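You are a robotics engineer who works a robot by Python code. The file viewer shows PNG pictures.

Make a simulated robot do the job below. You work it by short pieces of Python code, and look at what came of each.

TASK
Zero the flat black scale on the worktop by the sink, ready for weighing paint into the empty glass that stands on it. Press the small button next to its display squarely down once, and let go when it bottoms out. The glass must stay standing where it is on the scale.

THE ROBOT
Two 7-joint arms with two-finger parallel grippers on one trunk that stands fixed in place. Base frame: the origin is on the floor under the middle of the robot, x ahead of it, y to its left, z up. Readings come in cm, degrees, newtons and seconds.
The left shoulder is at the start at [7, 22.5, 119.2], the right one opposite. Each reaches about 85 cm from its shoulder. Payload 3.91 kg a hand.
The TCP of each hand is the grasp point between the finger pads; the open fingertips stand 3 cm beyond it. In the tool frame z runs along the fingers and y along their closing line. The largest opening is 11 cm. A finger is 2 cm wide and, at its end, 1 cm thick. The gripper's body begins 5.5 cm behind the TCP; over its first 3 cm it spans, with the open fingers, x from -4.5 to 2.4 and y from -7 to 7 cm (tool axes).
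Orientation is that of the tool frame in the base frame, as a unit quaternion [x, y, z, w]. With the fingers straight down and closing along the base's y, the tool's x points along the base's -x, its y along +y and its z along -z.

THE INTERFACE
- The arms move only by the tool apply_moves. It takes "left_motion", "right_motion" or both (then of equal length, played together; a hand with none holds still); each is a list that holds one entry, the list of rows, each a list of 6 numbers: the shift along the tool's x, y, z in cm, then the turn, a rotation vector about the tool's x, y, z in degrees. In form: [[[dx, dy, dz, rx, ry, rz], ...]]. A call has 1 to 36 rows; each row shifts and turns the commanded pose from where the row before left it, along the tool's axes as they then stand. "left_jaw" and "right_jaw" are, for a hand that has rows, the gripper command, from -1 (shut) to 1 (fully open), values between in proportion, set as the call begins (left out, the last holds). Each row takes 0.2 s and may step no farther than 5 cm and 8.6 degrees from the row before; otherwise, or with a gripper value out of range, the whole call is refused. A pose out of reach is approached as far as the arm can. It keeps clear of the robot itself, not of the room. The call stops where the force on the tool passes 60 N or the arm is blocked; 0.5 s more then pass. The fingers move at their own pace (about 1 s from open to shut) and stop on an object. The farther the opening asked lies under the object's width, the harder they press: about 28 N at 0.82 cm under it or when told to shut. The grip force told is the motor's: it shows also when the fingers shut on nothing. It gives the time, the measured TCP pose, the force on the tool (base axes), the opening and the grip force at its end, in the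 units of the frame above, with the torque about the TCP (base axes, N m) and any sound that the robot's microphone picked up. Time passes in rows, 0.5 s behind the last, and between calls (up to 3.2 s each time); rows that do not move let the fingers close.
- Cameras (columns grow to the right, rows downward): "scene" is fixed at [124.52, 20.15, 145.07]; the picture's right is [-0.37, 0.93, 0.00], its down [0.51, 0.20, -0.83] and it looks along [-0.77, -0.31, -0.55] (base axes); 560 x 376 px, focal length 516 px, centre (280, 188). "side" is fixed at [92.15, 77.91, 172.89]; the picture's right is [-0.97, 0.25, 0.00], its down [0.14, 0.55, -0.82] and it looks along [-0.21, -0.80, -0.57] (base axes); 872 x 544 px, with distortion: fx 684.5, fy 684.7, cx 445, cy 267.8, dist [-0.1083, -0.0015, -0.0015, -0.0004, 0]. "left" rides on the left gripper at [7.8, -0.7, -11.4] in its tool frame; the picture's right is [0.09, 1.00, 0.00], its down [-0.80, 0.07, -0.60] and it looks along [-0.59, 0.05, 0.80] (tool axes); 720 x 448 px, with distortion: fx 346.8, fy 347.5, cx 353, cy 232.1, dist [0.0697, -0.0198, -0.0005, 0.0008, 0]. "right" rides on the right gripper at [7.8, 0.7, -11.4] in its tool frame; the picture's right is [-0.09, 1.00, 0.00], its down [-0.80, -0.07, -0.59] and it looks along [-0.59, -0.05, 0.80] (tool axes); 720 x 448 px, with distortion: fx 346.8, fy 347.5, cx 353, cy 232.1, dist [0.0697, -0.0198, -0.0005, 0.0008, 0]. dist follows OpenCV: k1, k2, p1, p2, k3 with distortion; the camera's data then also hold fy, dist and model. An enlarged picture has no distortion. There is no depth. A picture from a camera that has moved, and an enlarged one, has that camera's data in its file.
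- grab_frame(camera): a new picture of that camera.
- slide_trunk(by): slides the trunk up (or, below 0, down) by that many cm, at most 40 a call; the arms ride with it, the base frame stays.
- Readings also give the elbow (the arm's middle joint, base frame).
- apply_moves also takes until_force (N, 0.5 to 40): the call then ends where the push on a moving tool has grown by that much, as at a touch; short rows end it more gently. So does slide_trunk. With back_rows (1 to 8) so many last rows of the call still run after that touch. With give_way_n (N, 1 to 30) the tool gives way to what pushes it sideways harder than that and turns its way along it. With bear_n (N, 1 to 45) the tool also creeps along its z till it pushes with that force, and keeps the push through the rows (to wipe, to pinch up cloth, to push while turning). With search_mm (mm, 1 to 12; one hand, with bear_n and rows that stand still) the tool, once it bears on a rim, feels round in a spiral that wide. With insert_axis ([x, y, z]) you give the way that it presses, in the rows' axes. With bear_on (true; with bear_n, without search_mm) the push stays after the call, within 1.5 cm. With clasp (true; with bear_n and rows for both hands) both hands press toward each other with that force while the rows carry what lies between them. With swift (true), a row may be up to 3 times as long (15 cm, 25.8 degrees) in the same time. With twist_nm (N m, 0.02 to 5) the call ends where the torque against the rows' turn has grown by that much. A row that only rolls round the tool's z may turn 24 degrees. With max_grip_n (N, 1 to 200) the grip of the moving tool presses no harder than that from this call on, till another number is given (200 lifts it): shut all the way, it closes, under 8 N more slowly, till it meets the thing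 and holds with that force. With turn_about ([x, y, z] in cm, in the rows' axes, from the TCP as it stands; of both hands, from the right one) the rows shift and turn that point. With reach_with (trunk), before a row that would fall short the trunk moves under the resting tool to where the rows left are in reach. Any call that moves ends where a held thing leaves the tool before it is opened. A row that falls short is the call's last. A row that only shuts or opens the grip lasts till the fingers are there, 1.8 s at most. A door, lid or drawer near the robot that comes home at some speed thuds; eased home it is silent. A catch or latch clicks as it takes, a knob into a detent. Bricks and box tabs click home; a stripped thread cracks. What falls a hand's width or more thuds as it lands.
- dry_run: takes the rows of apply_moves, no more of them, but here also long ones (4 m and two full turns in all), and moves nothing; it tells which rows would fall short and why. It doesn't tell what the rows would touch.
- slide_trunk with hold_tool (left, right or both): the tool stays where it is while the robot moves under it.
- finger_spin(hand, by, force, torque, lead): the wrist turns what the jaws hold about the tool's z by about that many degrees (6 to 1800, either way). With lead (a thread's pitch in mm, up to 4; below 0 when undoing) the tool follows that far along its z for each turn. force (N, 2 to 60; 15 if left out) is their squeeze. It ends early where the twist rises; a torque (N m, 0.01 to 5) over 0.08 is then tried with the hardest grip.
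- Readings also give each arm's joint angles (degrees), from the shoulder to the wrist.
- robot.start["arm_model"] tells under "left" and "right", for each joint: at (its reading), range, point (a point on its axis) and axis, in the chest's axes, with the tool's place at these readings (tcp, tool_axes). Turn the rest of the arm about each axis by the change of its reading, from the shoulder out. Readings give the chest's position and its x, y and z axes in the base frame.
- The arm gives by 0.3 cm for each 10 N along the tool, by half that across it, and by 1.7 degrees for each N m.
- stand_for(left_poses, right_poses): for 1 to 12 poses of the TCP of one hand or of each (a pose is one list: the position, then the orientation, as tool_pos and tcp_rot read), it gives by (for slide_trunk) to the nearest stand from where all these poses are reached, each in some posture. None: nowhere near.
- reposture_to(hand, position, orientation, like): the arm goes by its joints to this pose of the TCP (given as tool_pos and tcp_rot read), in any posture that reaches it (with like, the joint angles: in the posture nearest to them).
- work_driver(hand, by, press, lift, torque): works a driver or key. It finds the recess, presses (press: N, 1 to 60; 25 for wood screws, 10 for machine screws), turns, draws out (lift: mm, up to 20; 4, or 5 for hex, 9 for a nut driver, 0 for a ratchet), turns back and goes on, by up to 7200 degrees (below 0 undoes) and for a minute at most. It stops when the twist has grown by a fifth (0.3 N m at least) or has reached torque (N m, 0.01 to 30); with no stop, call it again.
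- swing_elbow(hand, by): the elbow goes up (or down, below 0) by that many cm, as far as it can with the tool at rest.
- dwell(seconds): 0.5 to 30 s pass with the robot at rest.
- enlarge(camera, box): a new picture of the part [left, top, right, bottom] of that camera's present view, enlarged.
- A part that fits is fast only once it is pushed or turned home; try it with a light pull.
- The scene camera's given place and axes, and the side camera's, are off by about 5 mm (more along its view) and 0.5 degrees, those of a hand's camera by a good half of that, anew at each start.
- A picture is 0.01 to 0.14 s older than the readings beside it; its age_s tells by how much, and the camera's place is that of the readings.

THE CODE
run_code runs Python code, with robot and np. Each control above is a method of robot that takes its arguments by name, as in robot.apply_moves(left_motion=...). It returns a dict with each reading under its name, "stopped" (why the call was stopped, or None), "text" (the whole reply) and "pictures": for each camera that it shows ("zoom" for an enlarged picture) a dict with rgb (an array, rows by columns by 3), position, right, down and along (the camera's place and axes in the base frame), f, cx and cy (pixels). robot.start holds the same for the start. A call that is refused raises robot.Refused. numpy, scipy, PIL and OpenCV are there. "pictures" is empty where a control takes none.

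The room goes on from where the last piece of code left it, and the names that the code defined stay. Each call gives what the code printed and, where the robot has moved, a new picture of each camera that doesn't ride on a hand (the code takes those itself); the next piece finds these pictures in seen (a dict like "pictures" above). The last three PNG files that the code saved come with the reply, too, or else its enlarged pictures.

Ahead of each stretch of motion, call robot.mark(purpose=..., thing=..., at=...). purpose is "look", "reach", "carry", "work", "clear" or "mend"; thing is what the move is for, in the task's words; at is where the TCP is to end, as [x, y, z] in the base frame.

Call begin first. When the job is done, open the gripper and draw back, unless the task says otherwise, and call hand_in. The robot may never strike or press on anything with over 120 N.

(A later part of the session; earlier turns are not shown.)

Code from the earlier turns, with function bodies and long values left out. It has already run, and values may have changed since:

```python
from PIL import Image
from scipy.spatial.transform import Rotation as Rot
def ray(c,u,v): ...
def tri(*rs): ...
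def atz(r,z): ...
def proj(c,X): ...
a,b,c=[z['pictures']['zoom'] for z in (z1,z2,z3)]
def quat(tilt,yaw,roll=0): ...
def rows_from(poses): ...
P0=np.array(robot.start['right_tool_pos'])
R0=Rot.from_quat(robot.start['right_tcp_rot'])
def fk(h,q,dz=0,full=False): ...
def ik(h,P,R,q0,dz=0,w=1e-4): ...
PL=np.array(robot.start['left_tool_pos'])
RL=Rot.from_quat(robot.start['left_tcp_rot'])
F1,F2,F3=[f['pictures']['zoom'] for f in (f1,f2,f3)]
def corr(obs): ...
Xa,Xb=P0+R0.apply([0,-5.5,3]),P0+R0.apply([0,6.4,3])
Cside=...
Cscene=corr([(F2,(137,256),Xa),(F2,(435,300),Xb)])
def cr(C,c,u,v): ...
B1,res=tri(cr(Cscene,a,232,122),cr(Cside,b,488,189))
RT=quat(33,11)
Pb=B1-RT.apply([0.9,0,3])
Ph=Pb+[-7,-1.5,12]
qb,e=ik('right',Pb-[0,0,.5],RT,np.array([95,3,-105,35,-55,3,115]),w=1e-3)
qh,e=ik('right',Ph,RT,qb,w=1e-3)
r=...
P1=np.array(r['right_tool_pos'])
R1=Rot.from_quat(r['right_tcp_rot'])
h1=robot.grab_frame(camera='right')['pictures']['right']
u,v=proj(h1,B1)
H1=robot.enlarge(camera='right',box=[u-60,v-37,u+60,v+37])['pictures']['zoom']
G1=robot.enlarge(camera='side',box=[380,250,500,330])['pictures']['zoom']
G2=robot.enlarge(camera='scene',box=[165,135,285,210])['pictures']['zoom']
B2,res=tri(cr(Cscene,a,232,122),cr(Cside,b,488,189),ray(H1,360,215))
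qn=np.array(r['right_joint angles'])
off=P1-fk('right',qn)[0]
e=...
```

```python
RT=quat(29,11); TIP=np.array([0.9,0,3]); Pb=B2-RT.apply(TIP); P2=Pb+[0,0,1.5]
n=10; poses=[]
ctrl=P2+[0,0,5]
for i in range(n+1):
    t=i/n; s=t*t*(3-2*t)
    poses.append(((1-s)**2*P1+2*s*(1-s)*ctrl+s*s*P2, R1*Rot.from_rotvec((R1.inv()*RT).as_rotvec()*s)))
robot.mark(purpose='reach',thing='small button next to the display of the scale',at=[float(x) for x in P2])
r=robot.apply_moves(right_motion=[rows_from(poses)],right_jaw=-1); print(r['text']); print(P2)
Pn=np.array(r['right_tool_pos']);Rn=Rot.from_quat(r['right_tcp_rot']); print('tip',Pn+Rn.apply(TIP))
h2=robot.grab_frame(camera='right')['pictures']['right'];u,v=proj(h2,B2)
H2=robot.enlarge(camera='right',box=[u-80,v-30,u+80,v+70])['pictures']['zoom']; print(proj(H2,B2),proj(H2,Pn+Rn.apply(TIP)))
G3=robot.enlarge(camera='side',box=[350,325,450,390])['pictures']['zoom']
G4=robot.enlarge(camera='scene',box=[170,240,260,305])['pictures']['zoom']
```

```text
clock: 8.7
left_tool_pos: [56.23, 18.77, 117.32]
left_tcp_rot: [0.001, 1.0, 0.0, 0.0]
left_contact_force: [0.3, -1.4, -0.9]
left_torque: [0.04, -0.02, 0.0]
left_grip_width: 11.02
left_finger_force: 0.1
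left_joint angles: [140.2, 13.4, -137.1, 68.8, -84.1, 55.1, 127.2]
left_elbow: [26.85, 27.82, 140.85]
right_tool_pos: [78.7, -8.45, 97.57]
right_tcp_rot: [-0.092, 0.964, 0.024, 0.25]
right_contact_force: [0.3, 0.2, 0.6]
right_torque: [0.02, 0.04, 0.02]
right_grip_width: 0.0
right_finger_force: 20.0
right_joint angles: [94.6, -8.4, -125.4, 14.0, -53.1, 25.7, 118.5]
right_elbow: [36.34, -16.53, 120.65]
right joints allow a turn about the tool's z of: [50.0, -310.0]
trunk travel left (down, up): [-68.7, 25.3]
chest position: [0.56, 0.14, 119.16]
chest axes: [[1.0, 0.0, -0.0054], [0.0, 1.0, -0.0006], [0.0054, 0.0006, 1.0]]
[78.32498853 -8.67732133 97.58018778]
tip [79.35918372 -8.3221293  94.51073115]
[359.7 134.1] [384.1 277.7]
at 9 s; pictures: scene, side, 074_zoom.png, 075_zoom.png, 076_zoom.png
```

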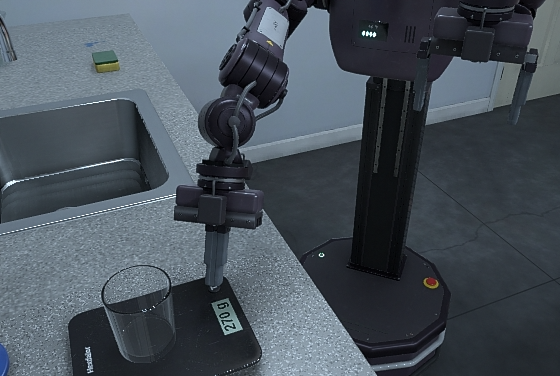

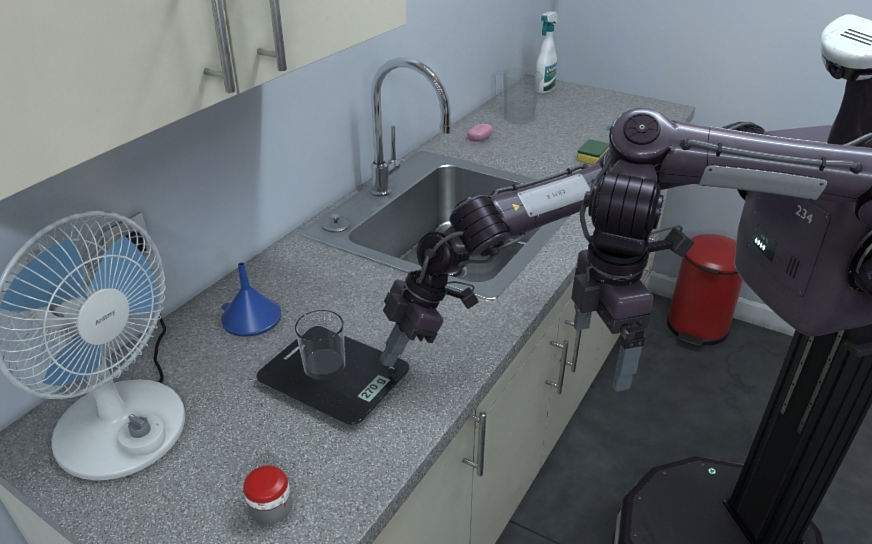

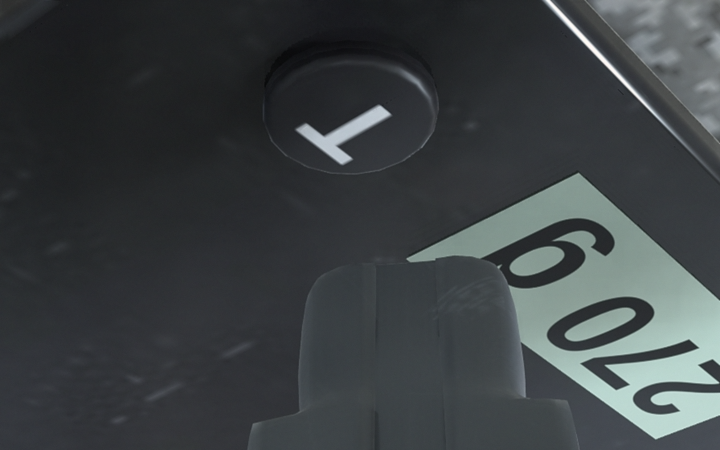

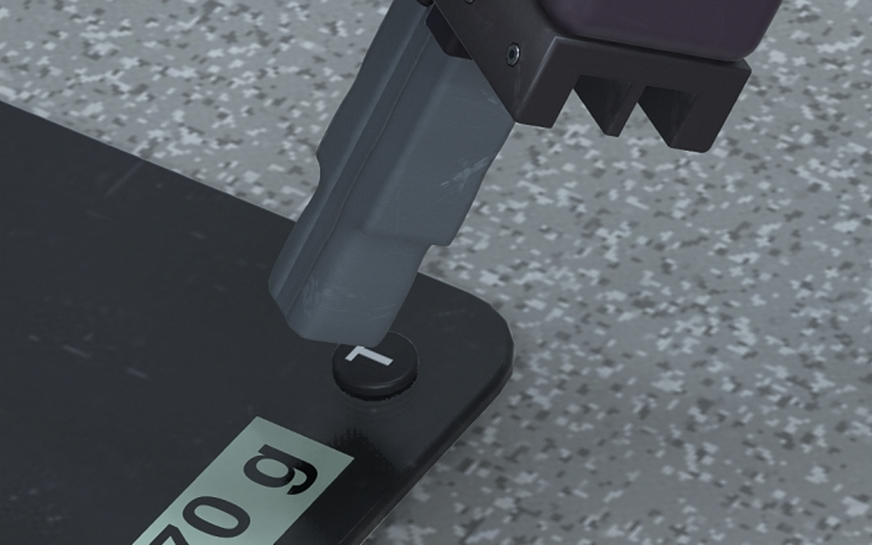

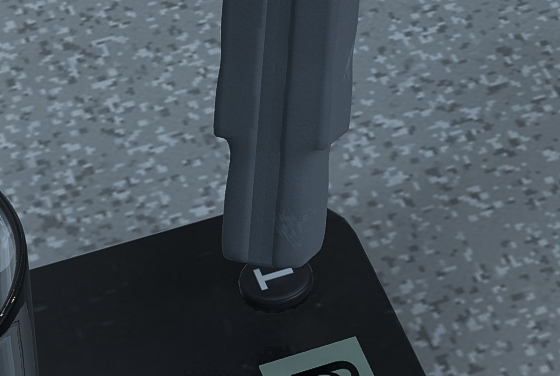

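```python
g=robot.grab_frame(camera='right'); print(g['text']); print(g['pictures']['right']['position'],H2['position'],Pn+Rn.apply([7.8,.7,-11.4]), h1['position']-P1-R1.apply([7.8,.7,-11.4]))
Bn=tri(cr(Cscene,G4,276,281),cr(Cside,G3,375,360),ray(H2,351,114)); print('button',Bn)
def sh(rr,loc): return rr[0]+Rn.apply(TIP-np.array(loc)),rr[1]
Tn=tri(sh(cr(Cscene,G4,262,262),[-.9,0,3]),sh(cr(Cside,G3,340,342),[0,.9,3]),ray(H2,406,262)); print('tip',Tn,Tn[0]-Bn[0])
print('fixed only',tri(sh(cr(Cscene,G4,262,262),[-.9,0,3]),sh(cr(Cside,G3,340,342),[0,.9,3]))[0]-tri(cr(Cscene,G4,276,281),cr(Cside,G3,375,360))[0])
print('hand only',tri(ray(H1,360,215),ray(H2,351,114)),atz(ray(H2,351,114),93.02),atz(ray(H2,406,262),94.51))
```

```text
taken
[ 66.33 -10.28 103.68] [ 66.33 -10.28 103.68] [ 66.43375138 -10.10252289 103.74238309] [0.13001443 0.00612868 0.06417111]
button (array([78.95, -8.63, 92.83]), [0.1, 0.11, 0.04])
tip (array([79.23, -8.11, 94.48]), [0.08, 0.12, 0.06]) [0.28 0.52 1.65]
fixed only [0.31 0.56 1.71]
hand only (array([80.21, -8.4 , 91.73]), [0.07, 0.07]) [78.68 -8.67 93.02] [79.08 -8.13 94.51]
at 9 s; pictures: none, as the robot has not moved
```

```python
steps=[[-.12,-.18,-.25],[-.12,-.18,-.3],[-.06,-.10,-.25],[0,0,-.2],[0,0,-.15]]+[[0,0,-.1]]*14+[[0,0,.6],[0,0,1.2],[0,0,1.2]]
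rows=[[float(x) for x in RT.inv().apply(s)]+[0,0,0] for s in steps]
robot.mark(purpose='work',thing='small button next to the display of the scale',at=[float(x) for x in Pn+[-.3,-.46,-1.85]])
r=robot.apply_moves(right_motion=[rows],until_force=7,back_rows=3); print(r['text'])
G5=robot.enlarge(camera='side',box=[240,290,440,440])['pictures']['zoom']
G6=robot.enlarge(camera='scene',box=[180,260,270,345])['pictures']['zoom']
```

```text
clock: 13.4
left_tool_pos: [56.24, 18.75, 117.32]
left_tcp_rot: [0.001, 1.0, 0.0, 0.0]
left_contact_force: [-0.1, 0.4, -0.4]
left_torque: [-0.03, 0.01, 0.0]
left_grip_width: 11.02
left_finger_force: 0.0
left_joint angles: [140.2, 13.4, -137.1, 68.8, -84.2, 55.1, 127.1]
left_elbow: [26.85, 27.82, 140.85]
right_tool_pos: [78.4, -9.05, 99.06]
right_tcp_rot: [-0.092, 0.963, 0.025, 0.251]
right_contact_force: [-0.7, -0.1, 0.8]
right_torque: [-0.02, -0.03, 0.02]
right_grip_width: 0.0
right_finger_force: 19.2
right_joint angles: [97.6, -4.1, -119.6, 21.1, -55.5, 20.4, 116.9]
right_elbow: [36.7, -18.84, 122.28]
right joints allow a turn about the tool's z of: [60.0, -310.0]
a touch in row 15; it went on from row 20
trunk travel left (down, up): [-68.7, 25.3]
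chest position: [0.57, 0.12, 119.15]
chest axes: [[1.0, 0.0, -0.0055], [0.0, 1.0, -0.0004], [0.0055, 0.0004, 1.0]]
heard: click
at 13 s; pictures: scene, side, 080_zoom.png, 081_zoom.png
```

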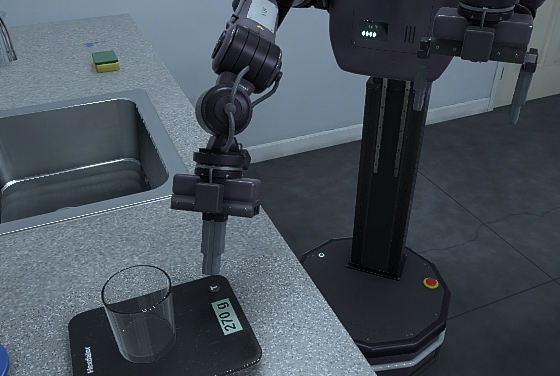

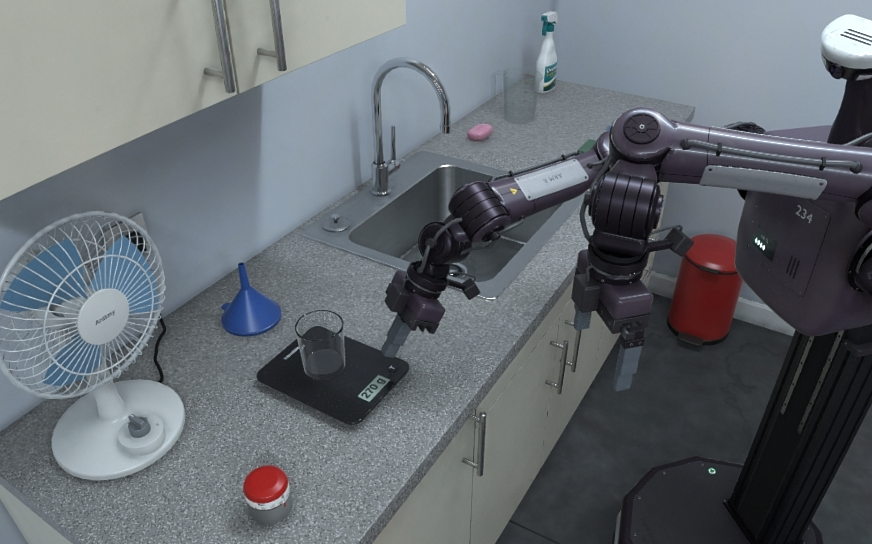

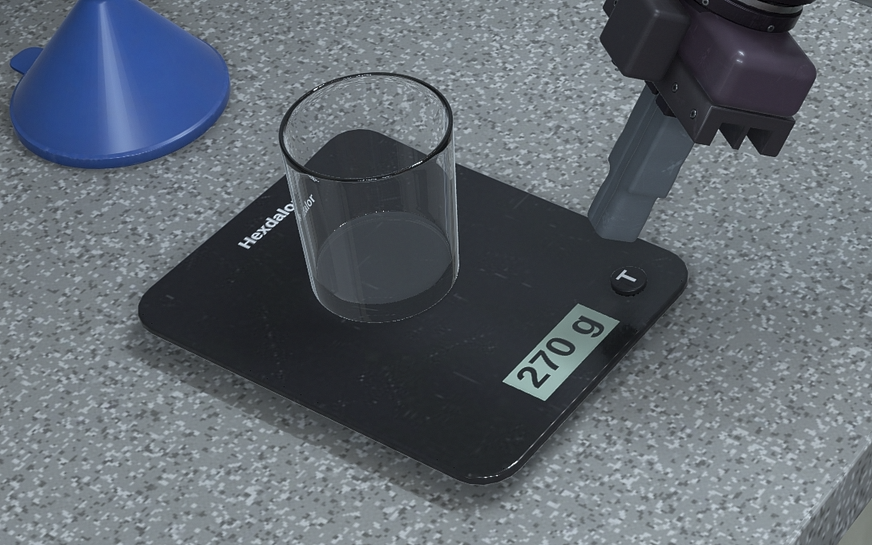

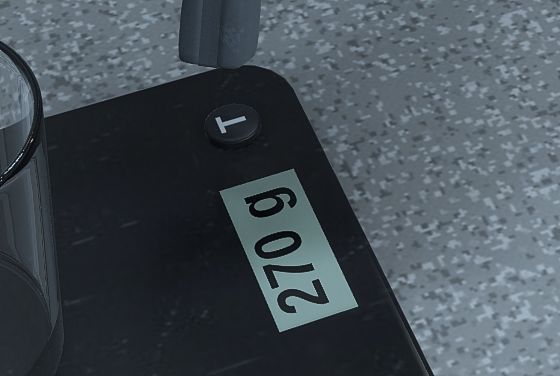

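```python
r2=robot.dwell(seconds=2); print(r2['text'])
G6=robot.enlarge(camera='scene',box=[180,260,270,345])['pictures']['zoom']
```

```text
clock: 15.4
left_tool_pos: [56.22, 18.75, 117.32]
left_tcp_rot: [0.001, 1.0, 0.0, 0.0]
left_contact_force: [0.5, -0.4, 0.5]
left_mean force: [0.0, 0.1, -0.04]
left_torque: [-0.01, 0.02, 0.0]
left_grip_width: 11.02
left_finger_force: 0.0
left_joint angles: [140.2, 13.4, -137.1, 68.8, -84.2, 55.1, 127.2]
left_elbow: [26.85, 27.82, 140.85]
right_tool_pos: [78.4, -9.04, 99.05]
right_tcp_rot: [-0.092, 0.963, 0.025, 0.251]
right_contact_force: [-0.9, 0.2, -0.1]
right_mean force: [0.15, -0.12, -0.1]
right_torque: [-0.01, 0.02, -0.01]
right_grip_width: 0.0
right_finger_force: 19.6
right_joint angles: [97.6, -4.1, -119.6, 21.1, -55.5, 20.4, 116.9]
right_elbow: [36.7, -18.84, 122.28]
trunk travel left (down, up): [-68.7, 25.3]
chest position: [0.56, 0.13, 119.15]
chest axes: [[1.0, 0.0, -0.0054], [0.0, 1.0, -0.0005], [0.0054, 0.0005, 1.0]]
at 15 s; pictures: scene, side, 084_zoom.png
```

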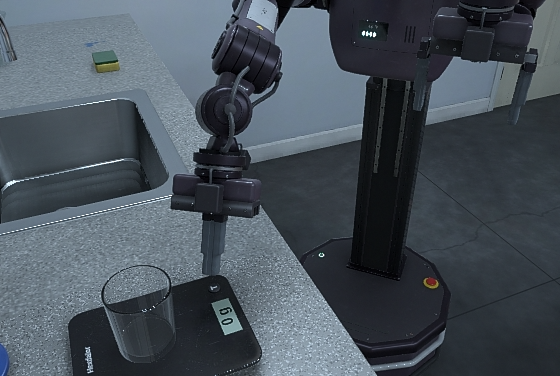

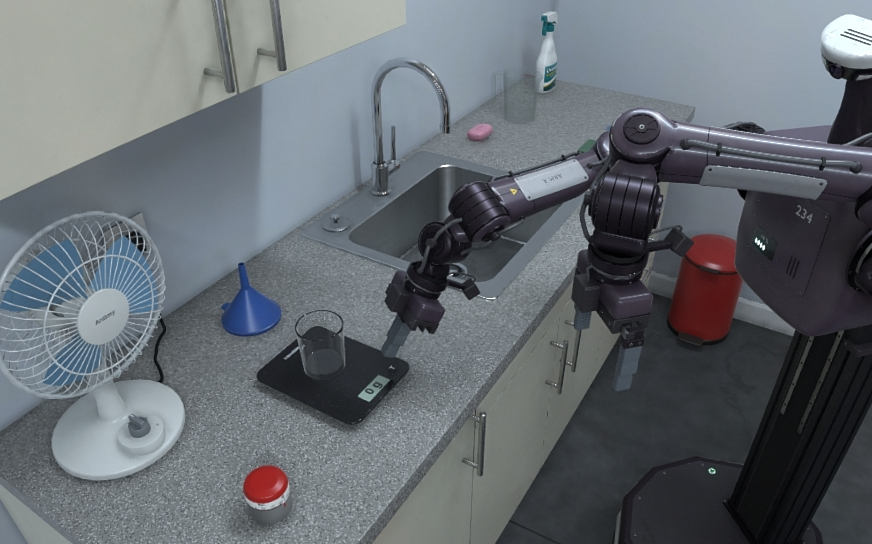

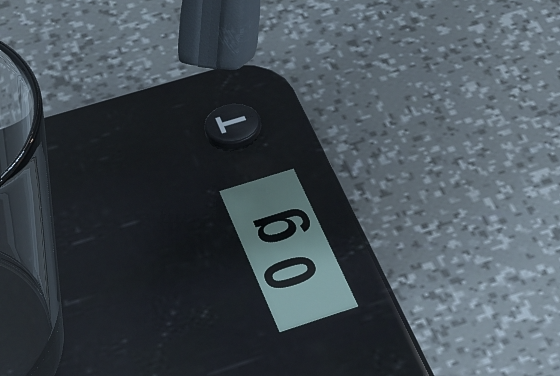

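```python
Pn=np.array(r2['right_tool_pos']);Rn=Rot.from_quat(r2['right_tcp_rot']); Pe=Pn+[-9,-2,11]
n=8; poses=[(Pn+(Pe-Pn)*(t*t*(3-2*t)),Rn) for t in np.linspace(0,1,n+1)]
rows=rows_from(poses); d=robot.dry_run(right_motion=[rows])['text']; print(d)
if 'every row' in d:
    robot.mark(purpose='clear',thing='scale',at=[float(x) for x in Pe])
    r=robot.apply_moves(right_motion=[rows],right_jaw=1); print(r['text'])
    G7=robot.enlarge(camera='side',box=[240,290,440,440])['pictures']['zoom']
```

```text
every row is in reach
clock: 17.4
left_tool_pos: [56.14, 18.77, 117.33]
left_tcp_rot: [0.001, 1.0, 0.0, 0.0]
left_contact_force: [-0.7, 0.9, -0.7]
left_torque: [0.0, 0.01, 0.01]
left_grip_width: 11.02
left_finger_force: 0.0
left_joint angles: [140.1, 13.3, -137.1, 68.7, -84.1, 55.1, 127.1]
left_elbow: [27.16, 28.33, 140.95]
right_tool_pos: [69.19, -11.12, 110.03]
right_tcp_rot: [-0.092, 0.963, 0.024, 0.251]
right_contact_force: [-0.4, -0.2, -0.4]
right_torque: [0.02, 0.0, 0.02]
right_grip_width: 10.99
right_finger_force: 0.1
right_joint angles: [114.1, 20.8, -104.6, 66.5, -69.3, 5.9, 127.5]
right_elbow: [33.45, -31.36, 130.66]
right joints allow a turn about the tool's z of: [50.0, -320.0]
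trunk travel left (down, up): [-68.7, 25.3]
chest position: [0.52, 0.09, 119.18]
chest axes: [[1.0, 0.0, -0.005], [0.0, 1.0, -0.0001], [0.005, 0.0001, 1.0]]
at 17 s; pictures: scene, side, 088_zoom.png
```

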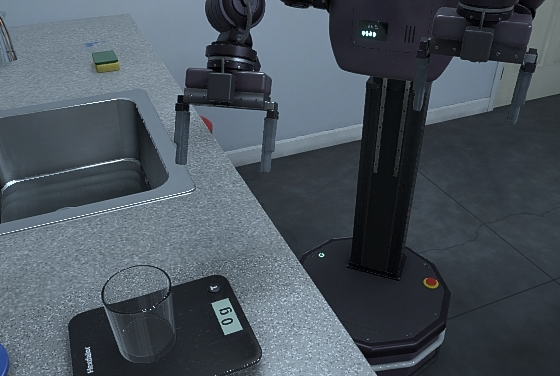

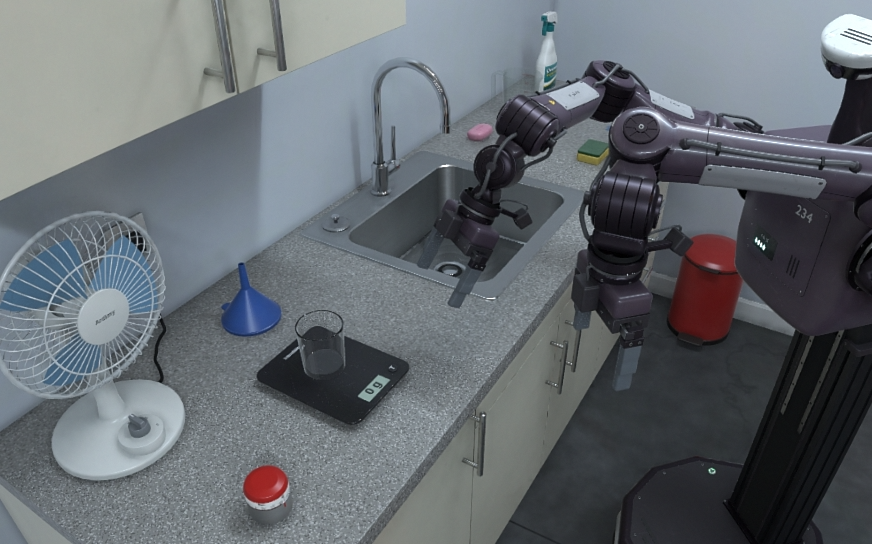

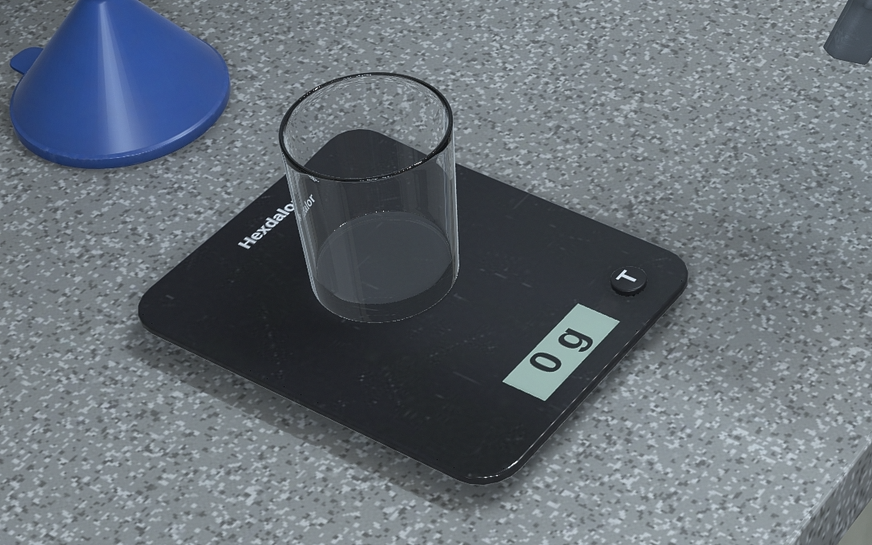

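Request:
hand_in()

```text
Handed in.
```

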